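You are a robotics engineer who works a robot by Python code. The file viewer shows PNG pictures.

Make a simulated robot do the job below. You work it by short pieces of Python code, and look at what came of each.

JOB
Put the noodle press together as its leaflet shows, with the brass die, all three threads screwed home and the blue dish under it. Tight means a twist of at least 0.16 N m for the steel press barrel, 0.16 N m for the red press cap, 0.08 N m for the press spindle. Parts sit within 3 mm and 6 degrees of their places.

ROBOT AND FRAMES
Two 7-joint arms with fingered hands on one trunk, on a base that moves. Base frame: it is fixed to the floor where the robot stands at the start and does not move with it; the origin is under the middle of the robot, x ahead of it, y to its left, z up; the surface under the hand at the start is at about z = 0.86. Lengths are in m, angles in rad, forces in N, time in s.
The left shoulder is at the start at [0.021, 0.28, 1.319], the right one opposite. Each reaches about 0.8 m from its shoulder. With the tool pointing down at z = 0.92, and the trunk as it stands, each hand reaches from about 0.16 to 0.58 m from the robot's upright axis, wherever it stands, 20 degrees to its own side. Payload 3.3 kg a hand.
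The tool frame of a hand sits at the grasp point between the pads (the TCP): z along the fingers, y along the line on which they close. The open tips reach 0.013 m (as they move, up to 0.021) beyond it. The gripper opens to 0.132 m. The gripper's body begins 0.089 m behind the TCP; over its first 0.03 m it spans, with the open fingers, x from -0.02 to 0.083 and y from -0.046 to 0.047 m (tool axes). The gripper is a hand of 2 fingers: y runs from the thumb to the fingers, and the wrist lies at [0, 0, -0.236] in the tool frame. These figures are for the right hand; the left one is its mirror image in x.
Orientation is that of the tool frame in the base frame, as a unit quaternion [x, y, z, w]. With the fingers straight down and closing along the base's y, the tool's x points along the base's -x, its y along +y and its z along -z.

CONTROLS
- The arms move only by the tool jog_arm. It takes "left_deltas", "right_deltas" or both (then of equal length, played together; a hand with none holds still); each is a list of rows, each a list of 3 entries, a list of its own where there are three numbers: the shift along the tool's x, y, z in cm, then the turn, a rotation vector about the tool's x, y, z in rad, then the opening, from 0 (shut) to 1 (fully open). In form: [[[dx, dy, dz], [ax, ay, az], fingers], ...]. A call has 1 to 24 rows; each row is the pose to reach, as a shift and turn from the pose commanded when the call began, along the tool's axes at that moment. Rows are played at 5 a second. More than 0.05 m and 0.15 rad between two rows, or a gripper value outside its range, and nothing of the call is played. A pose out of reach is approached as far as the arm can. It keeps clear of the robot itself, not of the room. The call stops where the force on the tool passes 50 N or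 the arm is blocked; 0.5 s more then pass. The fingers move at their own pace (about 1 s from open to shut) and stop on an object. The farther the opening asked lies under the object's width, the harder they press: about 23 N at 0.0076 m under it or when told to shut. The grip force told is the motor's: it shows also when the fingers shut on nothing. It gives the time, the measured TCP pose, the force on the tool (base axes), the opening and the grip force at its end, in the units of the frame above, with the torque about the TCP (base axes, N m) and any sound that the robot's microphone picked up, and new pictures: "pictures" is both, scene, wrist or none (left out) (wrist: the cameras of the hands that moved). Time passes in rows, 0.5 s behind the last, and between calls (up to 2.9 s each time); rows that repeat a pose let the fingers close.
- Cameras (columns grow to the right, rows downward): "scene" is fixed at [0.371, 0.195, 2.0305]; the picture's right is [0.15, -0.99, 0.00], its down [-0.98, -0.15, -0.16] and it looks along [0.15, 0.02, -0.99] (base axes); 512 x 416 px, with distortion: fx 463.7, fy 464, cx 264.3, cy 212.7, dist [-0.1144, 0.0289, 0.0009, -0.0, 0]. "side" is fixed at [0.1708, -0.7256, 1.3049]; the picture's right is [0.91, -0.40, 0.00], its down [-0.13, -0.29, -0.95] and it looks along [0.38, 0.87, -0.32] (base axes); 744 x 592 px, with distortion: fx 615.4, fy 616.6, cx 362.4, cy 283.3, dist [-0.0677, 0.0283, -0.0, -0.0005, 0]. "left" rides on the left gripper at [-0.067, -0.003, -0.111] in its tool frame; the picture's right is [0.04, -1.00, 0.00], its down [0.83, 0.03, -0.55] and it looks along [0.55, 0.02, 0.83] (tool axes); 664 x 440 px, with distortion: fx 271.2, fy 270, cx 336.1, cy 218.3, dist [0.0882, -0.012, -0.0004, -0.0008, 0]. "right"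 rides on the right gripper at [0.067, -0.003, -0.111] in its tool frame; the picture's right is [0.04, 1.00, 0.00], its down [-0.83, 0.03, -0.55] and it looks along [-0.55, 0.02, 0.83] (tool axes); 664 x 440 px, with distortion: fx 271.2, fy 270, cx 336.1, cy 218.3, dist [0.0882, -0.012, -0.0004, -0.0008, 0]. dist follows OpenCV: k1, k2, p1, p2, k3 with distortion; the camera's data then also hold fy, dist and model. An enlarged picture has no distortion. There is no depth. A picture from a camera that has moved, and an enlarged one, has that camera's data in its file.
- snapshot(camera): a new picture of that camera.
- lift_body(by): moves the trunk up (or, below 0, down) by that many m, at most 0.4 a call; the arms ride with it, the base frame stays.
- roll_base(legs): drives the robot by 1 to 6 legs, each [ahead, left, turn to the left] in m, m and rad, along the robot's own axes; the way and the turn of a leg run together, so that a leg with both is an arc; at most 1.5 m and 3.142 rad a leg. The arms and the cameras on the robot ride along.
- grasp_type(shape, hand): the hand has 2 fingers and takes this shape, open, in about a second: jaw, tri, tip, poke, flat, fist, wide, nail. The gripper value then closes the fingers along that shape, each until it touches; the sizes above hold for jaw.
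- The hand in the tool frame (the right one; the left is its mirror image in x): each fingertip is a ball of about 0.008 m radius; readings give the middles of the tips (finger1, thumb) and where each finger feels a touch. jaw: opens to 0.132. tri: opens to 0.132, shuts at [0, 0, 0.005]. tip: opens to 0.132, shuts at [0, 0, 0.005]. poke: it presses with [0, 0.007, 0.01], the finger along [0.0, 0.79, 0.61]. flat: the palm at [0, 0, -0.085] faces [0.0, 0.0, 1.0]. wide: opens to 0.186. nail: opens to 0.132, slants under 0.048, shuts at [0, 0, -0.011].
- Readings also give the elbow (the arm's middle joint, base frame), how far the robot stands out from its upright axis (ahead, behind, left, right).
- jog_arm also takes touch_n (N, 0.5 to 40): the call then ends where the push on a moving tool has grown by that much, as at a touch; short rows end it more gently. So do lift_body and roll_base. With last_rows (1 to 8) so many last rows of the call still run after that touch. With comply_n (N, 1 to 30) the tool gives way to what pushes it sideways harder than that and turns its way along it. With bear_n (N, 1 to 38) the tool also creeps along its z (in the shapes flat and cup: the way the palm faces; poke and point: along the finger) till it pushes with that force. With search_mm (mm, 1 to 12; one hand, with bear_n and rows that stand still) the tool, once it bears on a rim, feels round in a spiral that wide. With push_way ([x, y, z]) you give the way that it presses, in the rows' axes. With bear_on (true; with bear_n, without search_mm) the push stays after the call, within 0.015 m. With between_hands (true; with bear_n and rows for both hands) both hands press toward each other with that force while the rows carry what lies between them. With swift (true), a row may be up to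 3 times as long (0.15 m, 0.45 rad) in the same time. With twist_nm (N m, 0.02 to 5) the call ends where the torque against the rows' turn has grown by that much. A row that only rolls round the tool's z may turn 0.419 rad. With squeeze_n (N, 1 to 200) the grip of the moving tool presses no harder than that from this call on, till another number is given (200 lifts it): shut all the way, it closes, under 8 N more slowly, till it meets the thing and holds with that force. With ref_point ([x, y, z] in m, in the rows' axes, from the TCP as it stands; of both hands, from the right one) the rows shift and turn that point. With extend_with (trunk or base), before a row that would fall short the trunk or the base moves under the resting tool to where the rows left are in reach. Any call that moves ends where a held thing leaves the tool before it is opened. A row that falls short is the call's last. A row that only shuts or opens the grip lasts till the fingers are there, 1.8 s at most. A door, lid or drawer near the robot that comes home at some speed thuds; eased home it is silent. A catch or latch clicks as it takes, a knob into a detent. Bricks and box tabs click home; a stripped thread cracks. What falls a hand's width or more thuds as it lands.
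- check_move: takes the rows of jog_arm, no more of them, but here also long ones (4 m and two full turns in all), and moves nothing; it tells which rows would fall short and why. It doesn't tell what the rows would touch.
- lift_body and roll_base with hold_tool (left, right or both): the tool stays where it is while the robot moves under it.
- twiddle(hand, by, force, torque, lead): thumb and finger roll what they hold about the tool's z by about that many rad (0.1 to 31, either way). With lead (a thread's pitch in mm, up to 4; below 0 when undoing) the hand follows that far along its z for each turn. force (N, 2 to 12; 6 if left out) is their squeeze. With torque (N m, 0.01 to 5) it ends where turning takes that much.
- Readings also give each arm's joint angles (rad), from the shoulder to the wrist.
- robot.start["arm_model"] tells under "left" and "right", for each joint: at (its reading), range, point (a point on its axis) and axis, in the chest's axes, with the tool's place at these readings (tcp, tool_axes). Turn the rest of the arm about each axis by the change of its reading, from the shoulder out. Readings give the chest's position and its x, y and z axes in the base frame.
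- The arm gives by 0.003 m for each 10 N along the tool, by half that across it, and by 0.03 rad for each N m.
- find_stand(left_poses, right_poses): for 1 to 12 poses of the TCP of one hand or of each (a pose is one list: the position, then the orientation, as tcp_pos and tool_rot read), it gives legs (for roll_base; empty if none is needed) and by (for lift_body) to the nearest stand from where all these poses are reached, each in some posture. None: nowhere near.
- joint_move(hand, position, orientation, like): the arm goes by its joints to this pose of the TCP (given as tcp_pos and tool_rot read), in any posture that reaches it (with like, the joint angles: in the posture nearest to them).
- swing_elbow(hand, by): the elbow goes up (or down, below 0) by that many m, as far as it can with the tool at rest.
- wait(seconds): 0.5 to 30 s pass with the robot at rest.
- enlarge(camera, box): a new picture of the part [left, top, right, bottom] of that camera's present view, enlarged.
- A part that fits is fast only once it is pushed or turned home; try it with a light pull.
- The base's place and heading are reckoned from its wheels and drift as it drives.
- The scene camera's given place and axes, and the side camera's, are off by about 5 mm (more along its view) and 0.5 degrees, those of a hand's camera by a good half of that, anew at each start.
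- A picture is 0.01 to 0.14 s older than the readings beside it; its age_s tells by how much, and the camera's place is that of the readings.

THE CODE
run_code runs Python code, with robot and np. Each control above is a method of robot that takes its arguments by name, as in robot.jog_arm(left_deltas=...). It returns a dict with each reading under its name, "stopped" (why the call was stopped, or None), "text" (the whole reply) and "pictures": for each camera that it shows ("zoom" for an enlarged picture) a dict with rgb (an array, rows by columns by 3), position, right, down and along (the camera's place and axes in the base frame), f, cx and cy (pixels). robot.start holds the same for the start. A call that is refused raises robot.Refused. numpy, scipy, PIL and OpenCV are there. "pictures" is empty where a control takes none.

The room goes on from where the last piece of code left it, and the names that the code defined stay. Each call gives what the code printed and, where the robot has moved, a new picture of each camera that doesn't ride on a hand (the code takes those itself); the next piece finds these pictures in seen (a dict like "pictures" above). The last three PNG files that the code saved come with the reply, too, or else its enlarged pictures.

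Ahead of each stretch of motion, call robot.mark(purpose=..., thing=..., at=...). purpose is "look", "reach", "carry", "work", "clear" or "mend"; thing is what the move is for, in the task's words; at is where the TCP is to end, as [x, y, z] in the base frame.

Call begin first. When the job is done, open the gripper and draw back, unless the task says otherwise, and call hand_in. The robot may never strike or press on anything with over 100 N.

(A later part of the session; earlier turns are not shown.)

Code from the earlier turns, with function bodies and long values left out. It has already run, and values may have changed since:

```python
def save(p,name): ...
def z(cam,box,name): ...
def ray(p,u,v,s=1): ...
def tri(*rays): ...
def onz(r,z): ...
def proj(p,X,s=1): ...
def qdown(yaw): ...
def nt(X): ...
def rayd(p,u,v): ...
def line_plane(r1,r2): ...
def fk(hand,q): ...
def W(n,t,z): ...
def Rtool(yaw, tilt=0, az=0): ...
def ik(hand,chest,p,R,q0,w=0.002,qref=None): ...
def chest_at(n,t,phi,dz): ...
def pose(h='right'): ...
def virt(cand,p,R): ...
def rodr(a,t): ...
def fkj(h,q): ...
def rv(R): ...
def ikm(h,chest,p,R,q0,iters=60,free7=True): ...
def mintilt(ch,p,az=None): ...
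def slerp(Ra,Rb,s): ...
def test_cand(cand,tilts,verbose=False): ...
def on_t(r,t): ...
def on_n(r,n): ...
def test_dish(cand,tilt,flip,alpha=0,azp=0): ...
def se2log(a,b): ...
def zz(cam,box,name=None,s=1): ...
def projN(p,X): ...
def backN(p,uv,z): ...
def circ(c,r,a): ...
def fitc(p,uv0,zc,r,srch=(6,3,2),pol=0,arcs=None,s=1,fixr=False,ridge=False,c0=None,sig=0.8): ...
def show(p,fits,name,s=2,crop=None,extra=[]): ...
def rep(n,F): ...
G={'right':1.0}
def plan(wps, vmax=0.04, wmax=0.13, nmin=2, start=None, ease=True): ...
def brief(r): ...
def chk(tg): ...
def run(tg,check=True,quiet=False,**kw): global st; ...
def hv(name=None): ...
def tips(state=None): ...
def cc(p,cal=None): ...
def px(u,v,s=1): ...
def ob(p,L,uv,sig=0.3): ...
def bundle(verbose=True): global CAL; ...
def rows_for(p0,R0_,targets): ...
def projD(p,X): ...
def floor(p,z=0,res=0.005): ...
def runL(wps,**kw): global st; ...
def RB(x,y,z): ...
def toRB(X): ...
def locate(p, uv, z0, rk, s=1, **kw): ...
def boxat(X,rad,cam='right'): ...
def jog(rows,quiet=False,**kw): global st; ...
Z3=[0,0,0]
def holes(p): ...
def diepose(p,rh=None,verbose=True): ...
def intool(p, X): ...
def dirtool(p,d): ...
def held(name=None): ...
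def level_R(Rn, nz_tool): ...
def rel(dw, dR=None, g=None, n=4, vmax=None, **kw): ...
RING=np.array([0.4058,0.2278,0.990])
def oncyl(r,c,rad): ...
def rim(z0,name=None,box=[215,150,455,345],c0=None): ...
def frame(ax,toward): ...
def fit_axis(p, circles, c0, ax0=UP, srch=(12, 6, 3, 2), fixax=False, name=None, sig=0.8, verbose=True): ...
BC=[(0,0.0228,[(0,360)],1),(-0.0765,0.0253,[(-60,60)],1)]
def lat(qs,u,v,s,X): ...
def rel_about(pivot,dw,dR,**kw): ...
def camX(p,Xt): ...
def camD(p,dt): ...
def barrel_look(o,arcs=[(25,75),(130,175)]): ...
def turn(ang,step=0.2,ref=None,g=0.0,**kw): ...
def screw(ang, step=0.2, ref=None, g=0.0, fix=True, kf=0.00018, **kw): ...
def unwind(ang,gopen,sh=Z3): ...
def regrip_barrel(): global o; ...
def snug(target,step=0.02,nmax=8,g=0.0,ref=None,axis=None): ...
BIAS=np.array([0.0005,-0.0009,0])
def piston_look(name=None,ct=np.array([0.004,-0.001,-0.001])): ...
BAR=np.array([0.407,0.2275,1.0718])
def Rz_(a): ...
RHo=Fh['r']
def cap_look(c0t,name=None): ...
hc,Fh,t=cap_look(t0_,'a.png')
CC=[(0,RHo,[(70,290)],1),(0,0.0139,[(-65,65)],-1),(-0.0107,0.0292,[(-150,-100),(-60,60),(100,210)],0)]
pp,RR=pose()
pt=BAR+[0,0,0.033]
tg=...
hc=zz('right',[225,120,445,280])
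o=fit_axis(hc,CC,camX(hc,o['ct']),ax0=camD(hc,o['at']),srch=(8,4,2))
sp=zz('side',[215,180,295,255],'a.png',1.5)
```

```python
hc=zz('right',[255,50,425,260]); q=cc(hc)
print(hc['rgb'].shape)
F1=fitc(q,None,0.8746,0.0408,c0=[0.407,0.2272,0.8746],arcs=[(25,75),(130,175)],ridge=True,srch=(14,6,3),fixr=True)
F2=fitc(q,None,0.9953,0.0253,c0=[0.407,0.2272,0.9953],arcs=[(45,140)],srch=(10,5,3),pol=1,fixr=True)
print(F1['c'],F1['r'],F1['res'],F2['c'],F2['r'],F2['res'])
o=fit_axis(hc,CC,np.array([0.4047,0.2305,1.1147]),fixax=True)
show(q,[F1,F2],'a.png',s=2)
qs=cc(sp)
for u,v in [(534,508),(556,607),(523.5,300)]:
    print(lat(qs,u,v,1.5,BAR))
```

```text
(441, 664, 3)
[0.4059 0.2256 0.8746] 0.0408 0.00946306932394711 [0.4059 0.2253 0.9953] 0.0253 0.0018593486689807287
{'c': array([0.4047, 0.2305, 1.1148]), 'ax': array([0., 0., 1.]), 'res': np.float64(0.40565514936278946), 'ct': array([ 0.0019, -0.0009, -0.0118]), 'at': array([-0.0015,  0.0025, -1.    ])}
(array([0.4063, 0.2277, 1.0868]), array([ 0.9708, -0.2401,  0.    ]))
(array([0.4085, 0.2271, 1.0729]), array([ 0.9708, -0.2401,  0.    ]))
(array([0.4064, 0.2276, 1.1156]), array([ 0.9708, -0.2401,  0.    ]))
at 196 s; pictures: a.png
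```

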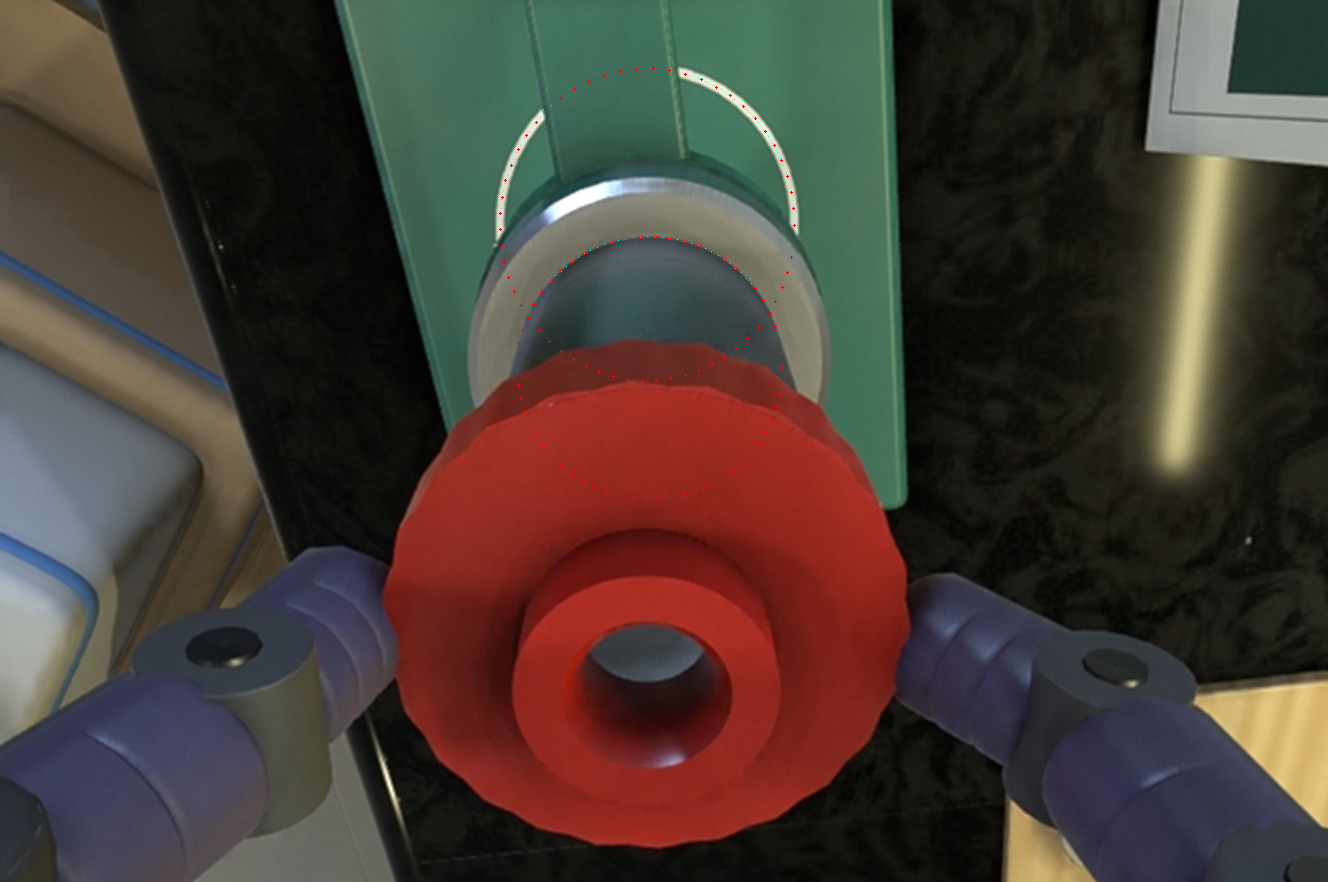

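```python
robot.mark(purpose='carry',thing='red press cap',at=[0.4069,0.2246,1.086])
r=rel([0.0012,-0.0048,-0.009],n=4,touch_n=3)
sp=zz('side',[215,180,295,255],'b.png',1.5)
hc=zz('right',[255,50,425,260]); q=cc(hc)
F1=fitc(q,None,0.8746,0.0408,c0=[0.406,0.226,0.8746],arcs=[(25,75),(130,165)],ridge=True,srch=(14,6,3),fixr=True)
F2=fitc(q,None,0.9953,0.0253,c0=[0.406,0.226,0.9953],arcs=[(45,140)],srch=(10,5,3),pol=1,fixr=True)
print(F1['c'],F1['res'],F2['c'],F2['res'])
o=fit_axis(hc,CC,camX(hc,np.array([0.0019,-0.0009,-0.0118])),fixax=True)
show(q,[F1,F2],'a.png',s=2)
```

```text
t 197.7 stopped: None | tcp [0.4083 0.2249 1.0932] nt [0.4422 0.1475] z-axis [ 0.0042 -0.0014 -1.    ] yaw -90.2
   F [0.8, 0.3, -1.7] M [-0.01, 0.0, -0.02] w 0.0527 grip 9.5 q [1.96, 0.321, -2.162, 1.312, -1.211, 0.466, -2.71] elbow [ 0.3984 -0.0586  1.4444]
    right_fingertips: [[0.0, 0.0354, 0.0053], [0.0001, -0.0349, 0.0046]]
    right_touch: [[0.0007, 0.0295, 0.0052], [-0.0012, -0.0291, 0.0033]]
    right joints allow a turn about the tool's z of: [5.76, -0.524]
[0.4071 0.2262 0.8746] 0.013543648272343334 [0.407  0.2259 0.9953] 0.0016177061402371934
{'c': array([0.4077, 0.2256, 1.1063]), 'ax': array([0., 0., 1.]), 'res': np.float64(0.42577681511289345), 'ct': array([ 0.0019, -0.0009, -0.0118]), 'at': array([-0.0025,  0.0038, -1.    ])}
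at 198 s; pictures: scene, side, b.png, a.png
```

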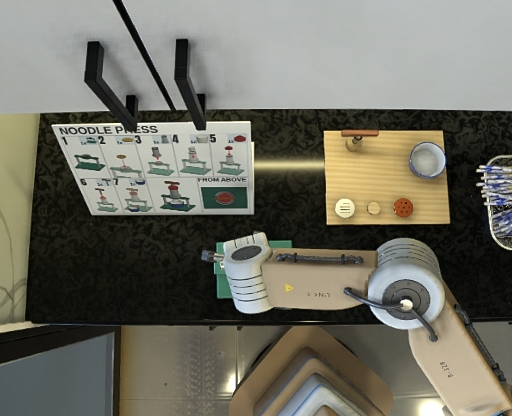

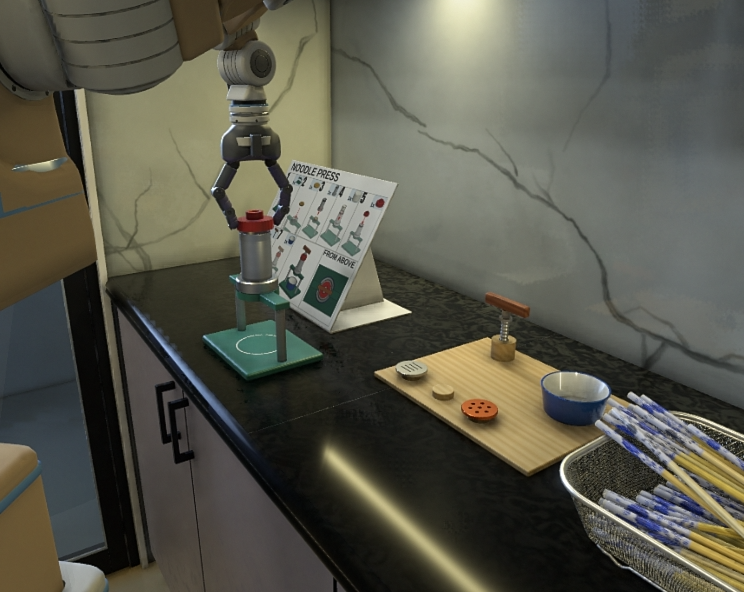

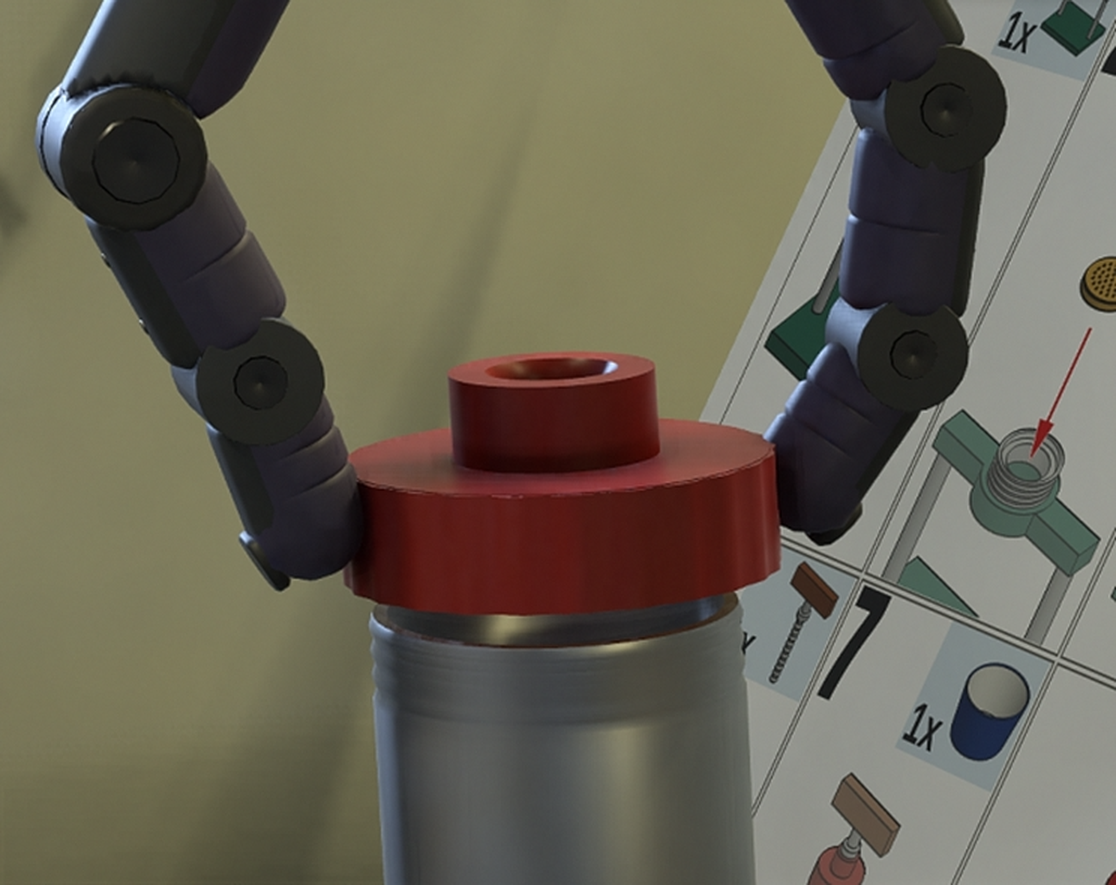

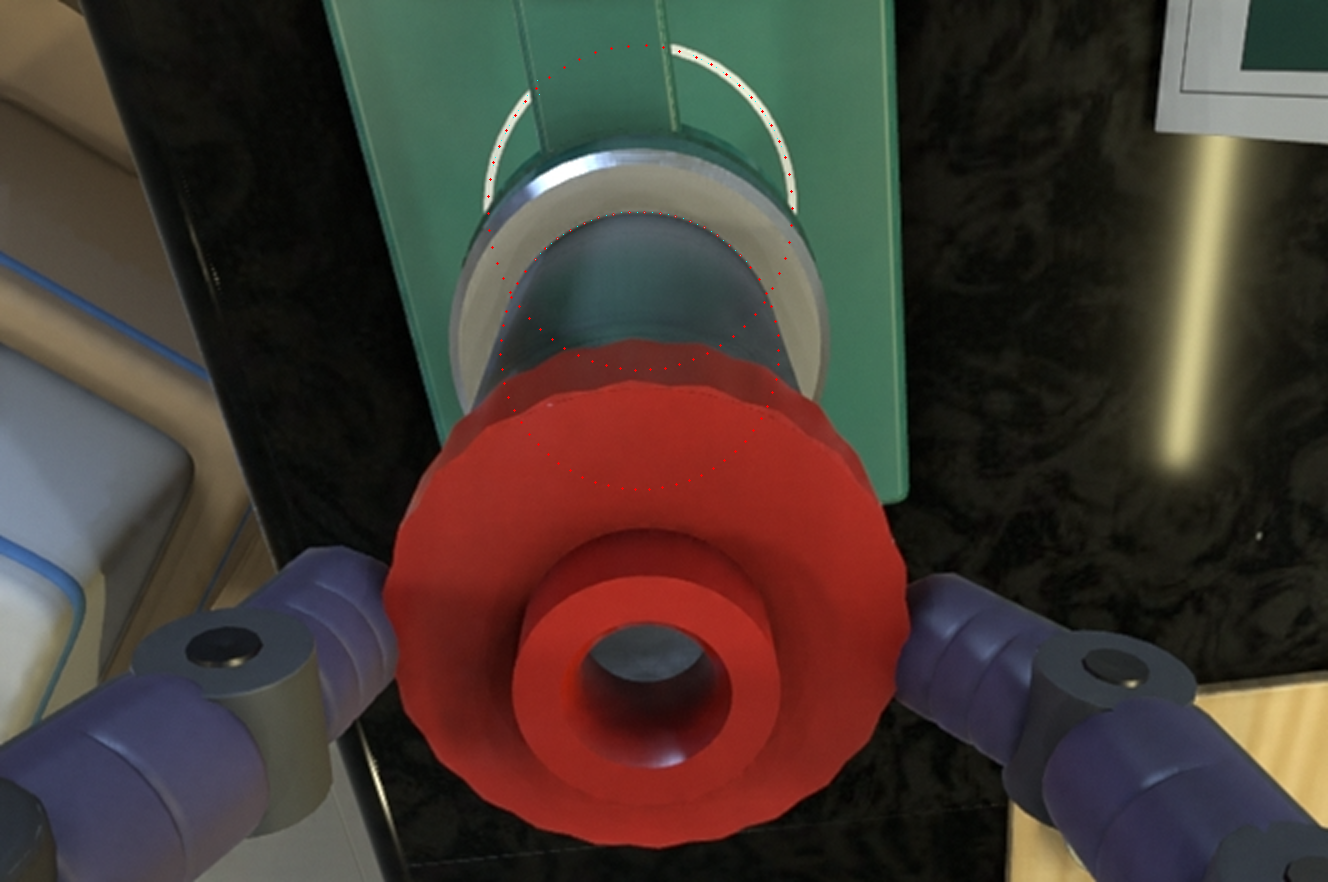

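```python
r=rel([-0.0007,0.0003,-0.011],n=8,touch_n=2.5)
sp=zz('side',[215,180,295,255],'b.png',1.5)
hc=zz('right',[235,135,435,275]); 
o=fit_axis(hc,CC,camX(hc,np.array([0.0019,-0.0009,-0.0118])),name='a.png')
```

```text
t 199.8 stopped: stopped in row 8 (right hand): the force on the tool changed by as much as was asked; the commanded pose now lies on the row's line, as far along as the tool got | tcp [0.408  0.2249 1.0856] nt [0.4419 0.1476] z-axis [ 0.0028 -0.0028 -1.    ] yaw -90.5
   F [0.1, 1.0, -2.4] M [0.01, -0.02, -0.03] w 0.0527 grip 10.0 q [1.943, 0.321, -2.164, 1.314, -1.199, 0.45, -2.704] elbow [ 0.3969 -0.0586  1.4389]
    right_fingertips: [[0.0, 0.0354, 0.0053], [0.0001, -0.0349, 0.0046]]
    right_touch: [[-0.0004, 0.0285, 0.0045], [-0.0001, -0.0295, 0.0055]]
    right joints allow a turn about the tool's z of: [5.76, -0.524]
    stopped in row 8 (right hand): the force on the tool changed by as much as was asked; the commanded pose now lies on the row's line, as far along as the tool got
{'c': array([0.4066, 0.2273, 1.0984]), 'ax': array([ 0.0004, -0.0301,  0.9995]), 'res': np.float64(0.6397762327540453), 'ct': array([ 0.0021, -0.0009, -0.0113]), 'at': array([-0.0304,  0.0027, -0.9995])}
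at 200 s; pictures: scene, side, b.png, a.png
```

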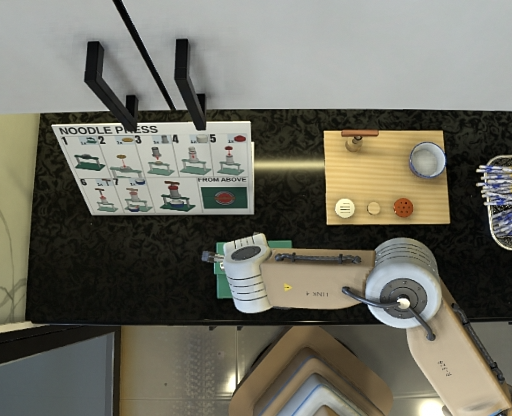

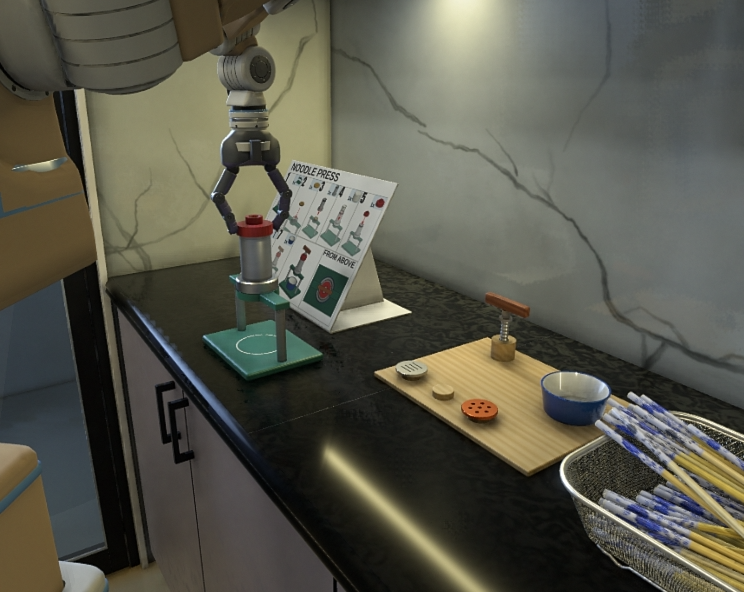

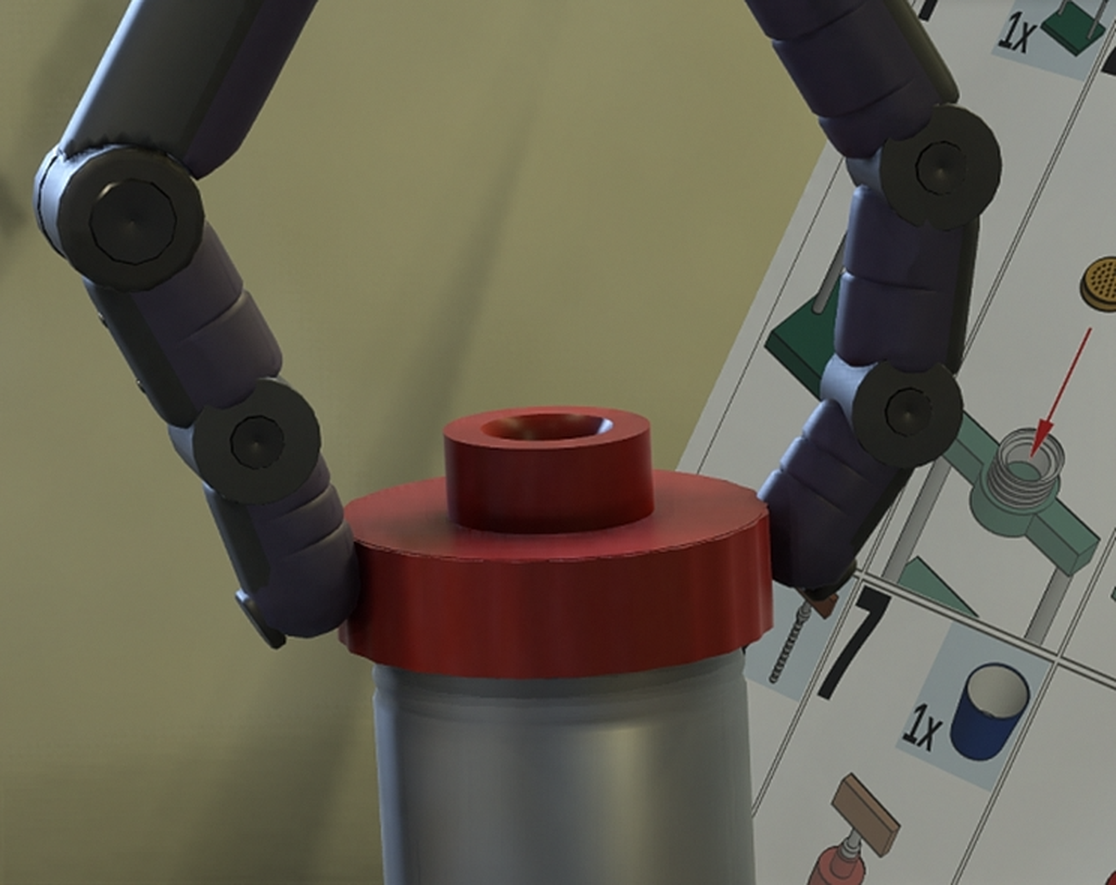

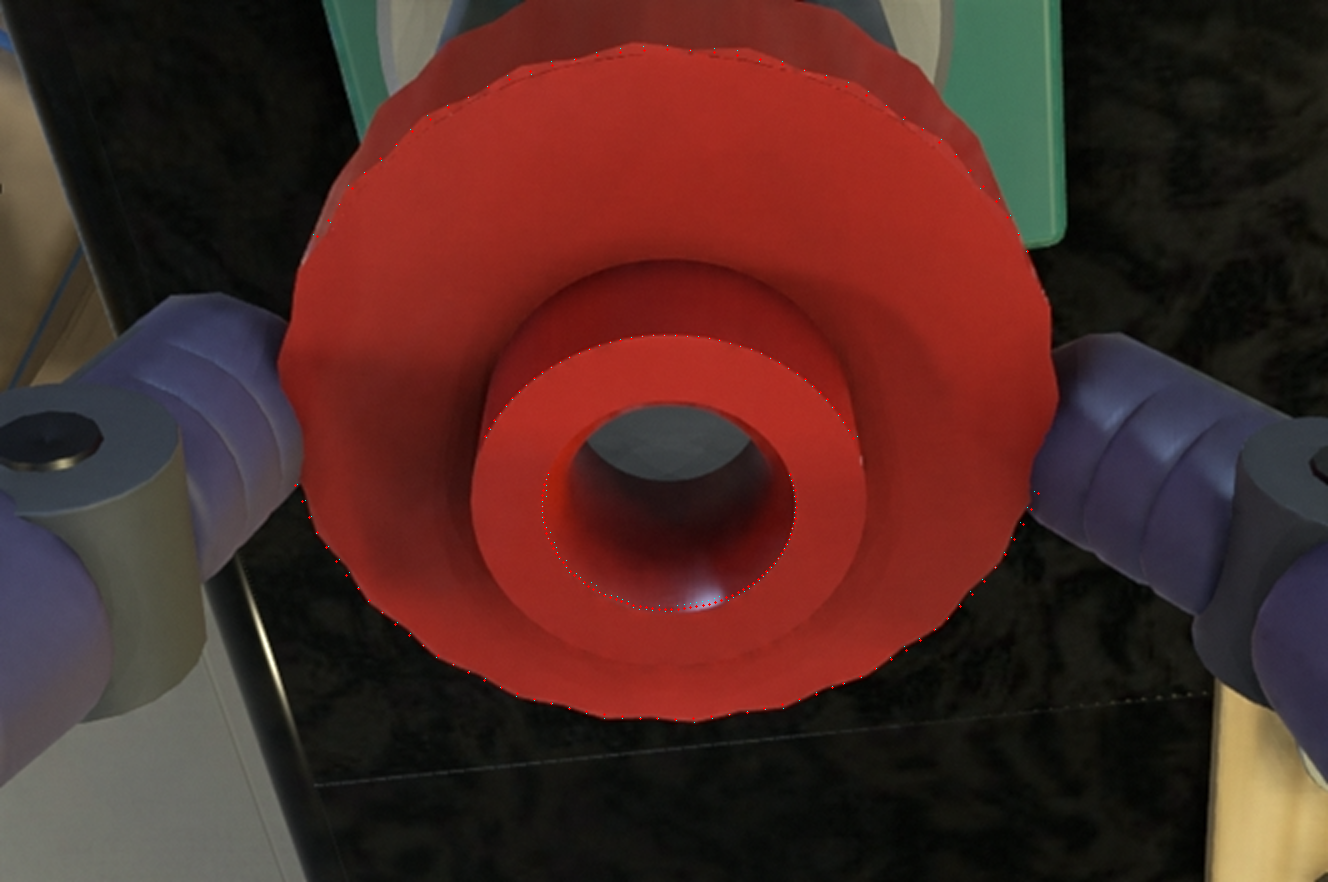

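```python
robot.mark(purpose='work',thing='red press cap',at=[0.408,0.225,1.078])
REF=np.array([0.0014,0.0,0.0])
r=jog([(Z3,Z3,0.0)]*3,bear_n=3)
sp=zz('side',[215,180,295,255],'b.png',1.5)
hc=zz('right',[235,135,435,275]); 
o=fit_axis(hc,CC,camX(hc,np.array([0.0019,-0.0009,-0.0118])))
```

```text
t 200.5 stopped: None | tcp [0.4077 0.2248 1.0852] nt [0.4416 0.1475] z-axis [ 0.0028 -0.     -1.    ] yaw -90.5
   F [1.8, 2.0, 2.1] M [0.03, -0.02, -0.01] w 0.0529 grip 9.5 q [1.943, 0.321, -2.162, 1.318, -1.199, 0.447, -2.7] elbow [ 0.3969 -0.0586  1.4389]
    right_mean force: [1.4, 2.07, 0.64]
    right_fingertips: [[0.0, 0.0354, 0.0053], [0.0001, -0.0349, 0.0046]]
    right_touch: [[0.0, 0.0307, 0.0048], [-0.0013, -0.0289, 0.0051]]
    right joints allow a turn about the tool's z of: [5.76, -0.524]
{'c': array([0.4065, 0.2272, 1.0981]), 'ax': array([ 0.0004, -0.0296,  0.9996]), 'res': np.float64(0.6826793597588109), 'ct': array([ 0.0021, -0.0005, -0.0115]), 'at': array([-0.0289,  0.0036, -0.9996])}
at 201 s; pictures: scene, side, b.png
```

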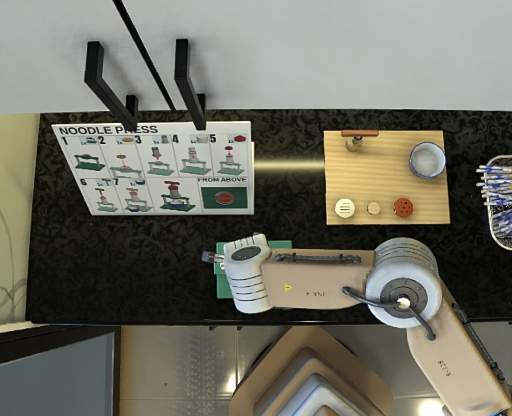

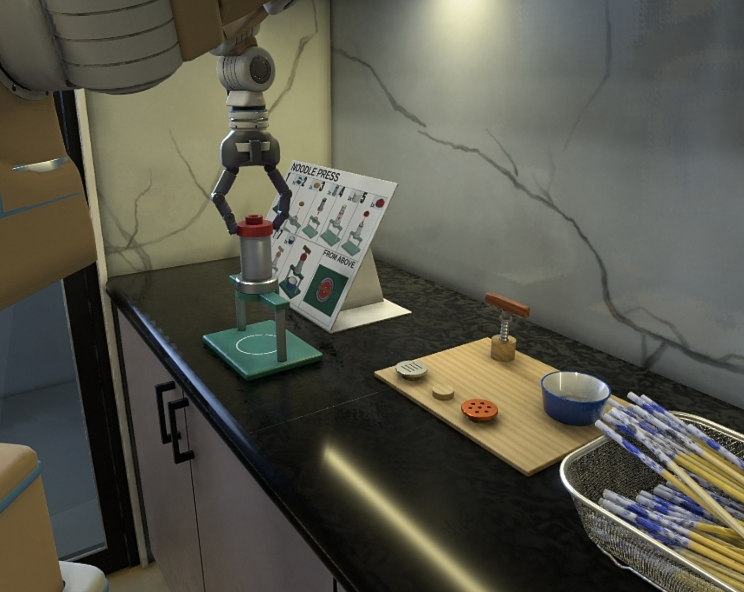

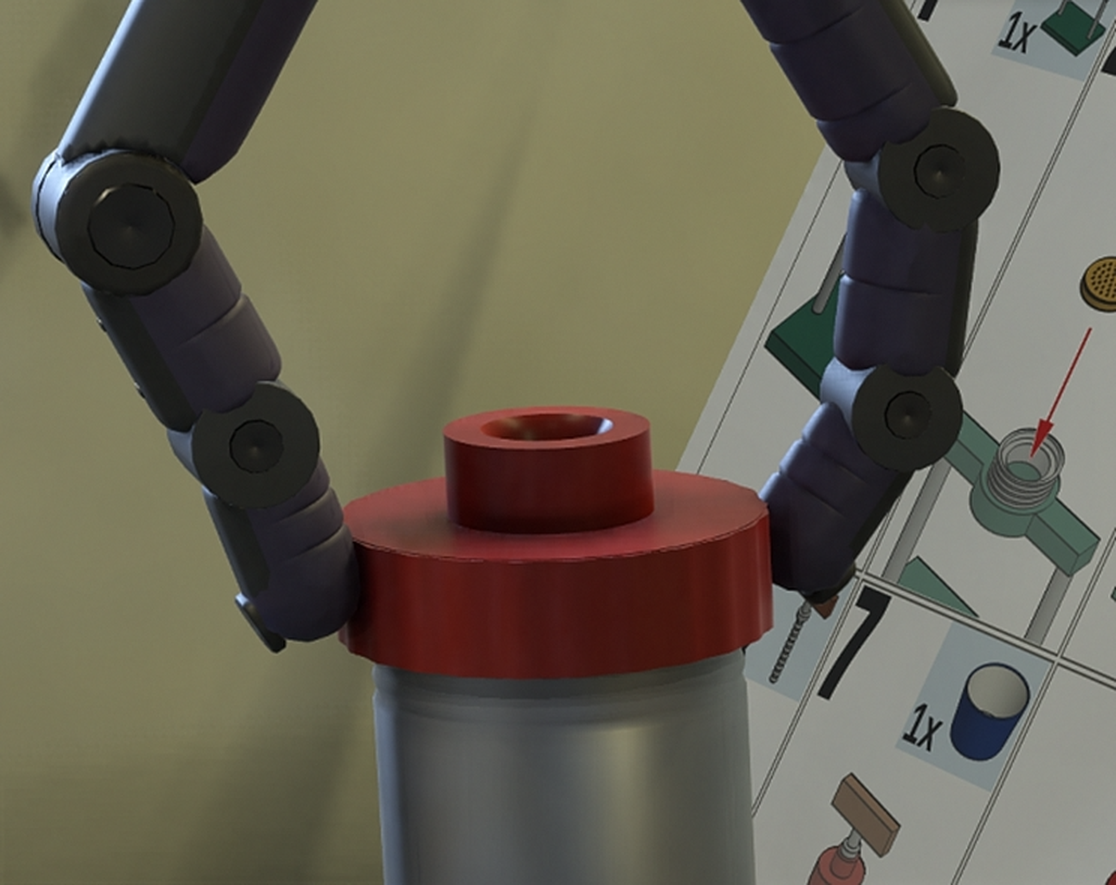

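```python
r=screw(2.85,step=0.125,ref=REF,bear_n=3,twist_nm=0.16)
sp=zz('side',[215,180,295,255],'b.png',1.5)
```

```text
t 205.6 stopped: None | tcp [0.4071 0.2292 1.0846] nt [0.4418 0.1519] z-axis [ 0.0004 -0.0028 -1.    ] yaw 106.5
   F [-1.4, 5.5, -0.3] M [0.02, -0.02, 0.04] w 0.053 grip 9.7 q [1.773, 0.353, -1.813, 1.176, -1.48, 0.237, -0.019] elbow [ 0.4087 -0.0543  1.4027]
    right_fingertips: [[0.0001, 0.0335, 0.0046], [-0.0002, -0.0356, 0.0054]]
    right_touch: [[-0.0001, 0.0287, 0.0046], [-0.0003, -0.0305, 0.0045]]
    right joints allow a turn about the tool's z of: [2.967, -3.316]
at 206 s; pictures: scene, side, b.png
```

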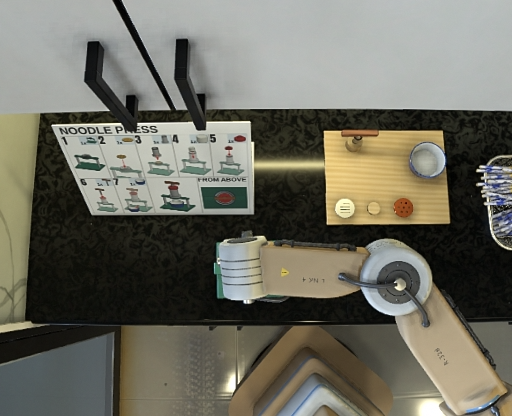

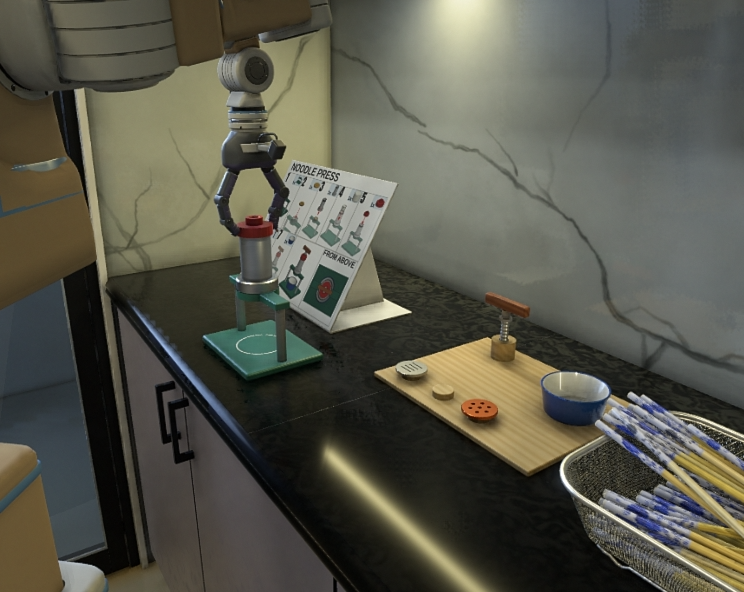

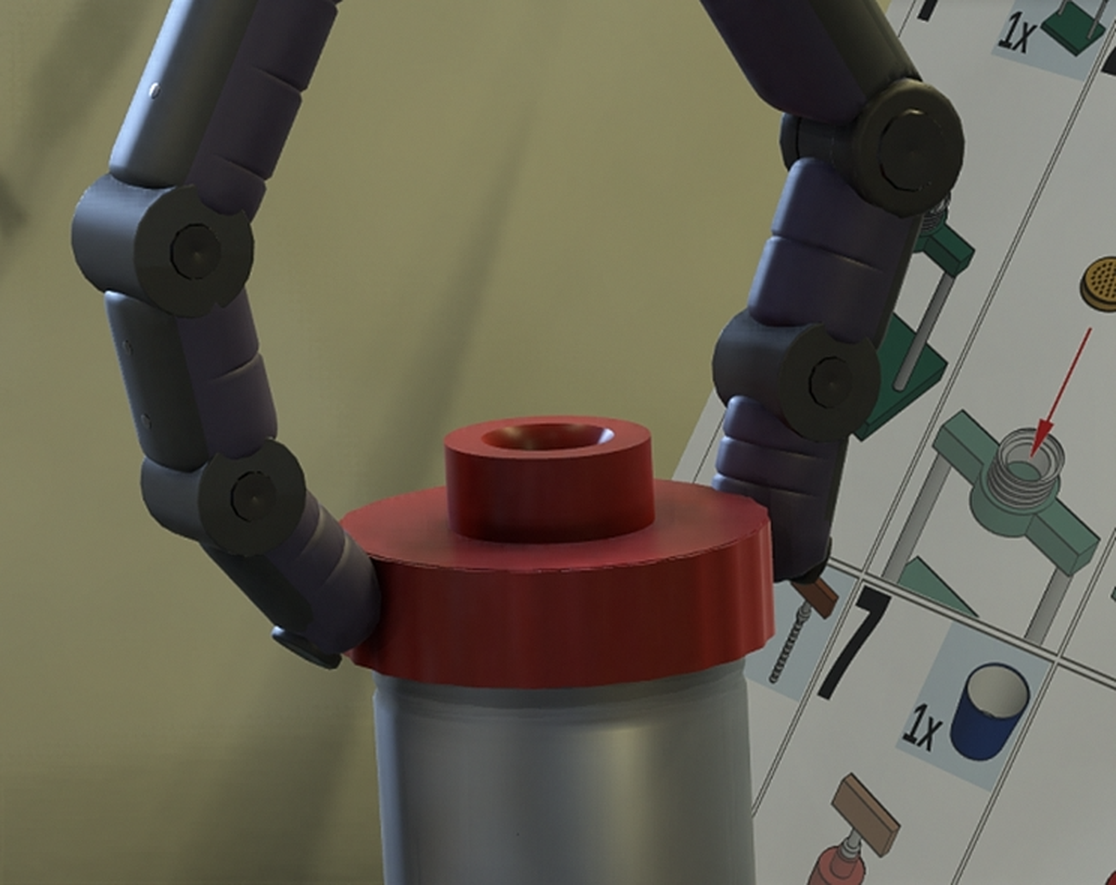

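```python
REF=np.array([0.0018,0.0,0.0])
r=screw(2.85,step=0.125,ref=REF,bear_n=3,twist_nm=0.17)
sp=zz('side',[215,180,295,255],'b.png',1.5)
```

```text
t 210.6 stopped: None | tcp [0.4084 0.2255 1.082 ] nt [0.4424 0.1481] z-axis [ 0.0051 -0.0073 -1.    ] yaw -57.0
   F [1.1, 1.1, 0.6] M [0.03, -0.02, 0.04] w 0.0529 grip 10.2 q [1.772, 0.354, -1.819, 1.182, -1.484, 0.234, 2.836] elbow [ 0.4089 -0.0552  1.3985]
    right_fingertips: [[-0.0002, 0.0352, 0.0049], [0.0001, -0.0343, 0.005]]
    right_touch: [[-0.0001, 0.0308, 0.0044], [0.0002, -0.0296, 0.0047]]
    right joints allow a turn about the tool's z of: [0.175, -6.109]
at 211 s; pictures: scene, side, b.png
```

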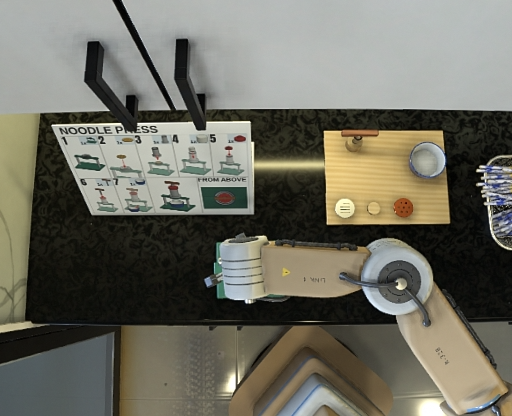

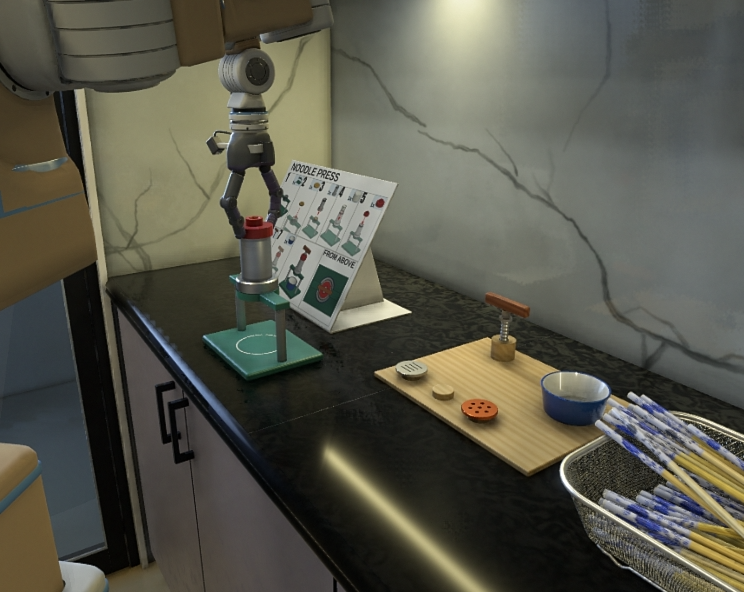

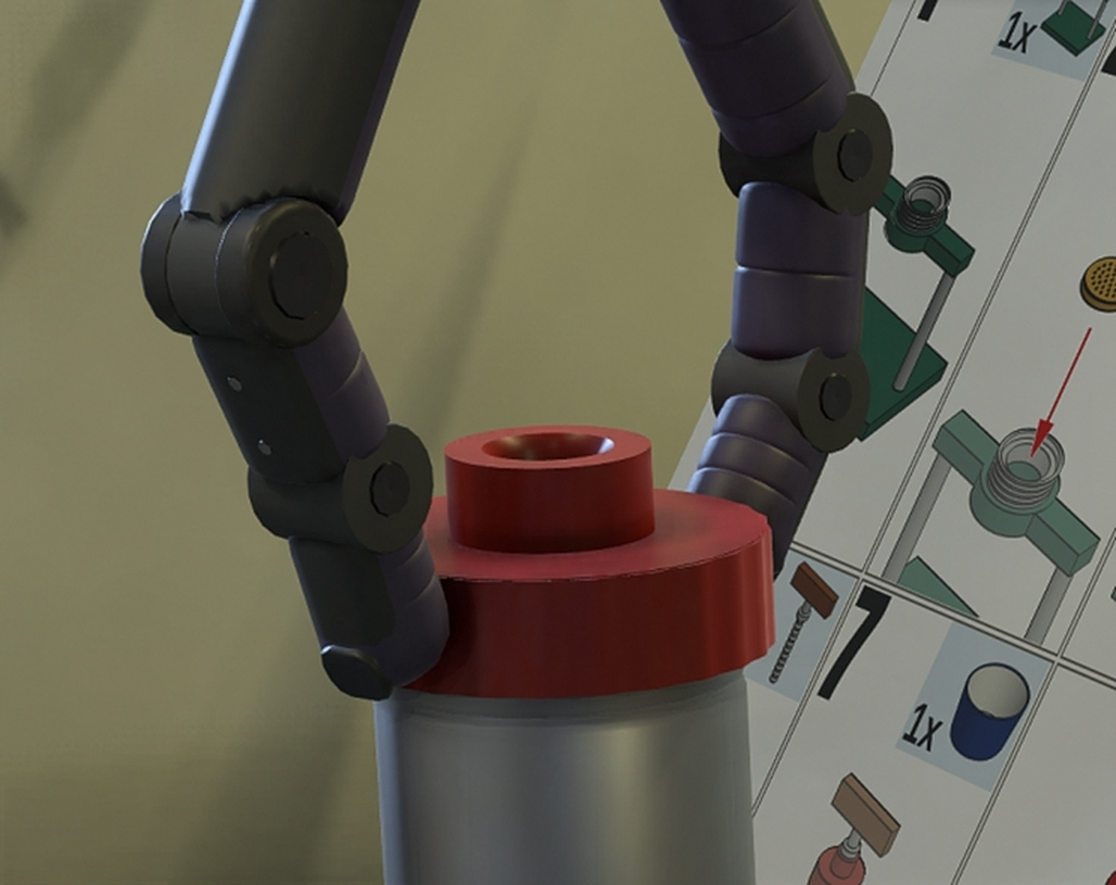

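```python
r=unwind(5.7,0.54,sh=np.array([0.1,0,0]))
hc,Fh,t=cap_look(np.array([0.001,-0.0009,-0.0118]),'a.png')
print('true tool',t-BIAS)
```

```text
t 214.7 stopped: None | tcp [0.4062 0.2255 1.0814] nt [0.4402 0.1485] z-axis [ 0.0071 -0.0071 -1.    ] yaw -90.1
   F [-0.3, -0.1, -1.0] M [0.0, -0.01, 0.01] w 0.0718 grip 0.2 q [1.998, 0.274, -2.316, 1.344, -1.052, 0.527, -2.628] elbow [ 0.3921 -0.0527  1.4511]
    right_fingertips: [[-0.0002, 0.0434, 0.0056], [-0.0001, -0.0455, 0.0048]]
    right joints allow a turn about the tool's z of: [5.76, -0.524]
hole [0.4071 0.2195 1.0861] tool [-0.0051  0.0005 -0.0033] res 0.13
true tool [-0.0056  0.0014 -0.0033]
at 215 s; pictures: scene, side, a.png
```

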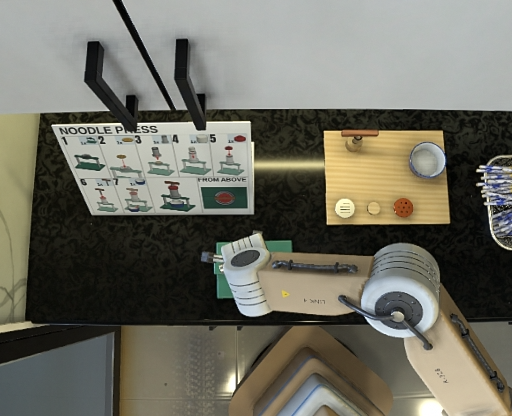

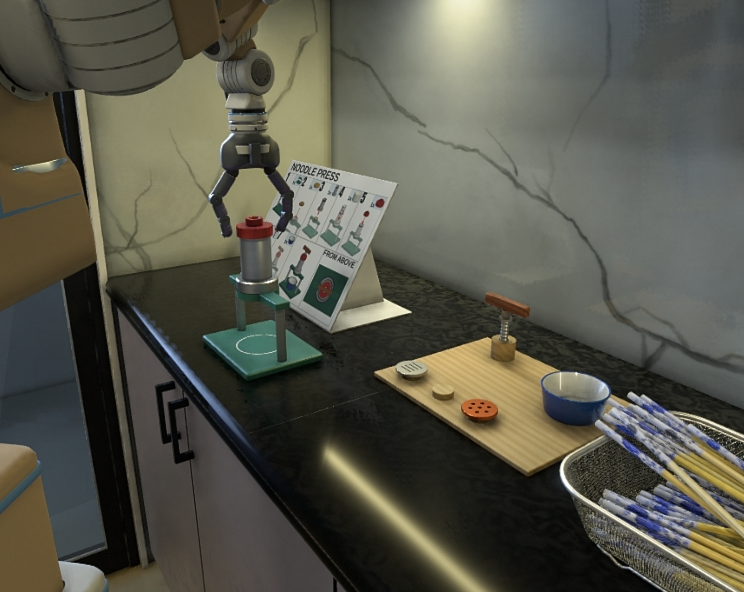

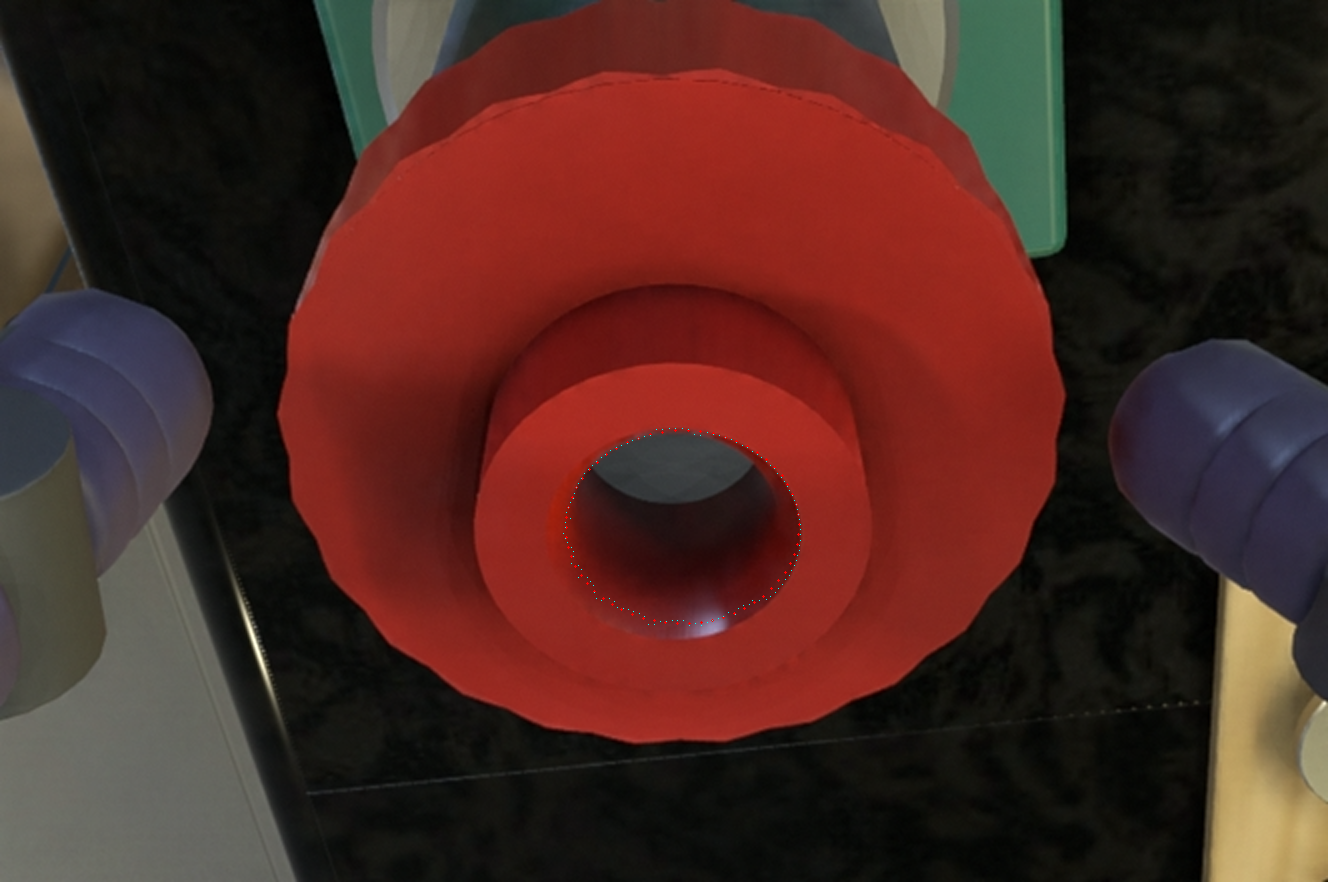

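```python
def cap_fit(c0t,name=None):
    hc=zz('right',[235,135,435,275]); o=fit_axis(hc,CC,camX(hc,np.array(c0t)),fixax=True,name=name,srch=(16,8,3,2)); return o
o=cap_fit([0.0028,-0.0005,-0.0128],'a.png'); print(o['ct']-BIAS)
```

```text
{'c': array([0.4062, 0.2253, 1.0946]), 'ax': array([0., 0., 1.]), 'res': np.float64(1.4996878124672564), 'ct': array([ 0.0007, -0.0004, -0.0118]), 'at': array([-0.0072,  0.0058, -1.    ])}
[ 0.0002  0.0005 -0.0118]
at 215 s; pictures: a.png
```

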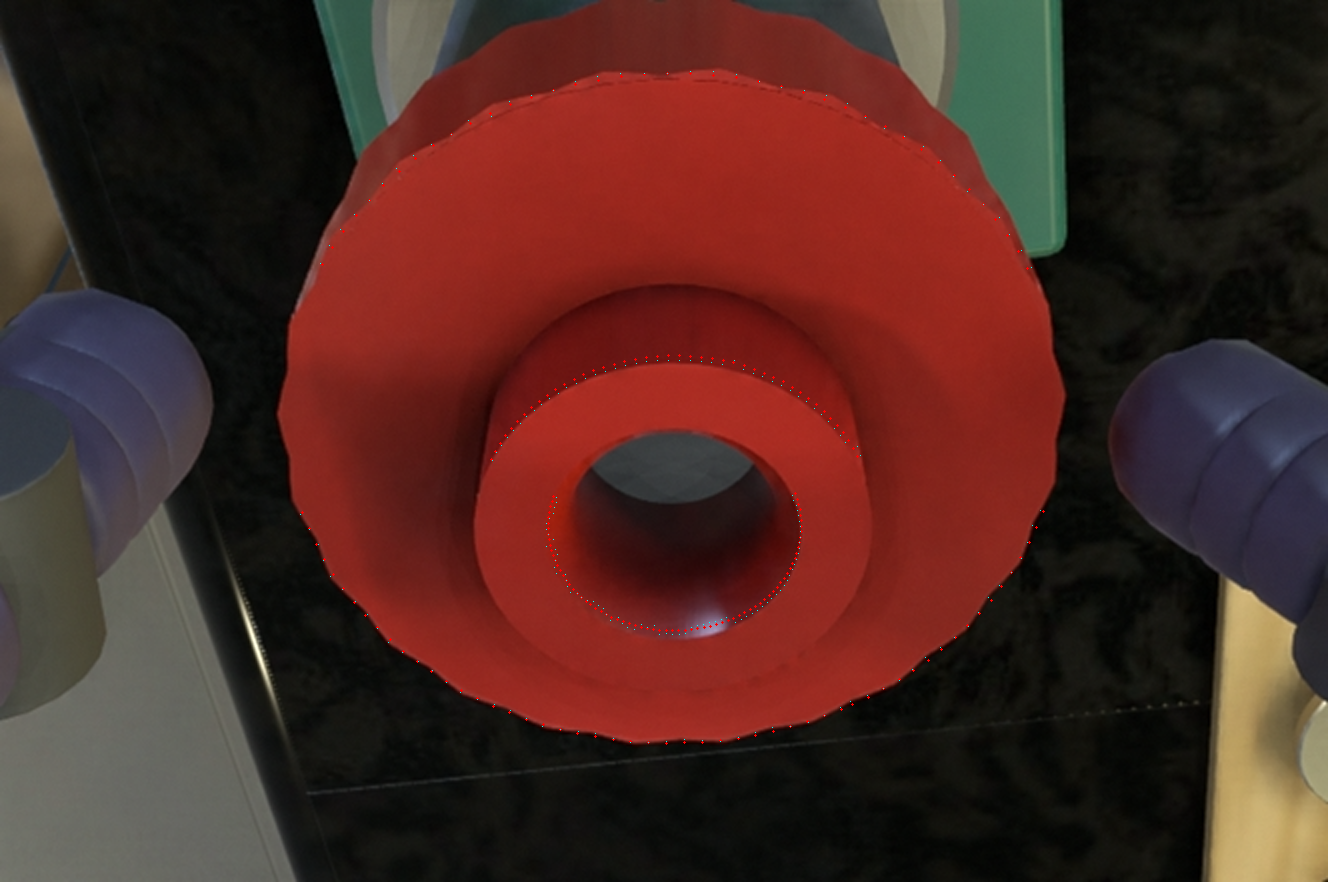

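```python
hc=zz('right',[235,135,435,275])
o1=fit_axis(hc,[(0,0.0089,[(70,150),(210,290)],1),(0,0.0139,[(-80,80)],-1)],camX(hc,np.array([0.0024,-0.0005,-0.0135])),fixax=True,name='a.png',srch=(8,4,3,2))
o2=fit_axis(hc,[(0,0.0292,[(-170,-100),(-60,60),(100,190)],0)],camX(hc,np.array([0.001,-0.0005,-0.001])),fixax=True,name='b.png',srch=(12,6,3,2))
print(o1['ct']-BIAS,o2['ct']-BIAS)
```

```text
{'c': array([0.4061, 0.2251, 1.0954]), 'ax': array([0., 0., 1.]), 'res': np.float64(0.20315708120353976), 'ct': array([ 0.0006, -0.0005, -0.0126]), 'at': array([-0.0072,  0.0058, -1.    ])}
{'c': array([0.4061, 0.2254, 1.084 ]), 'ax': array([0., 0., 1.]), 'res': np.float64(0.8043044464835389), 'ct': array([ 0.0009, -0.0006, -0.0012]), 'at': array([-0.0072,  0.0058, -1.    ])}
[ 0.0001  0.0004 -0.0126] [ 0.0004  0.0003 -0.0012]
at 215 s; pictures: a.png, b.png
```

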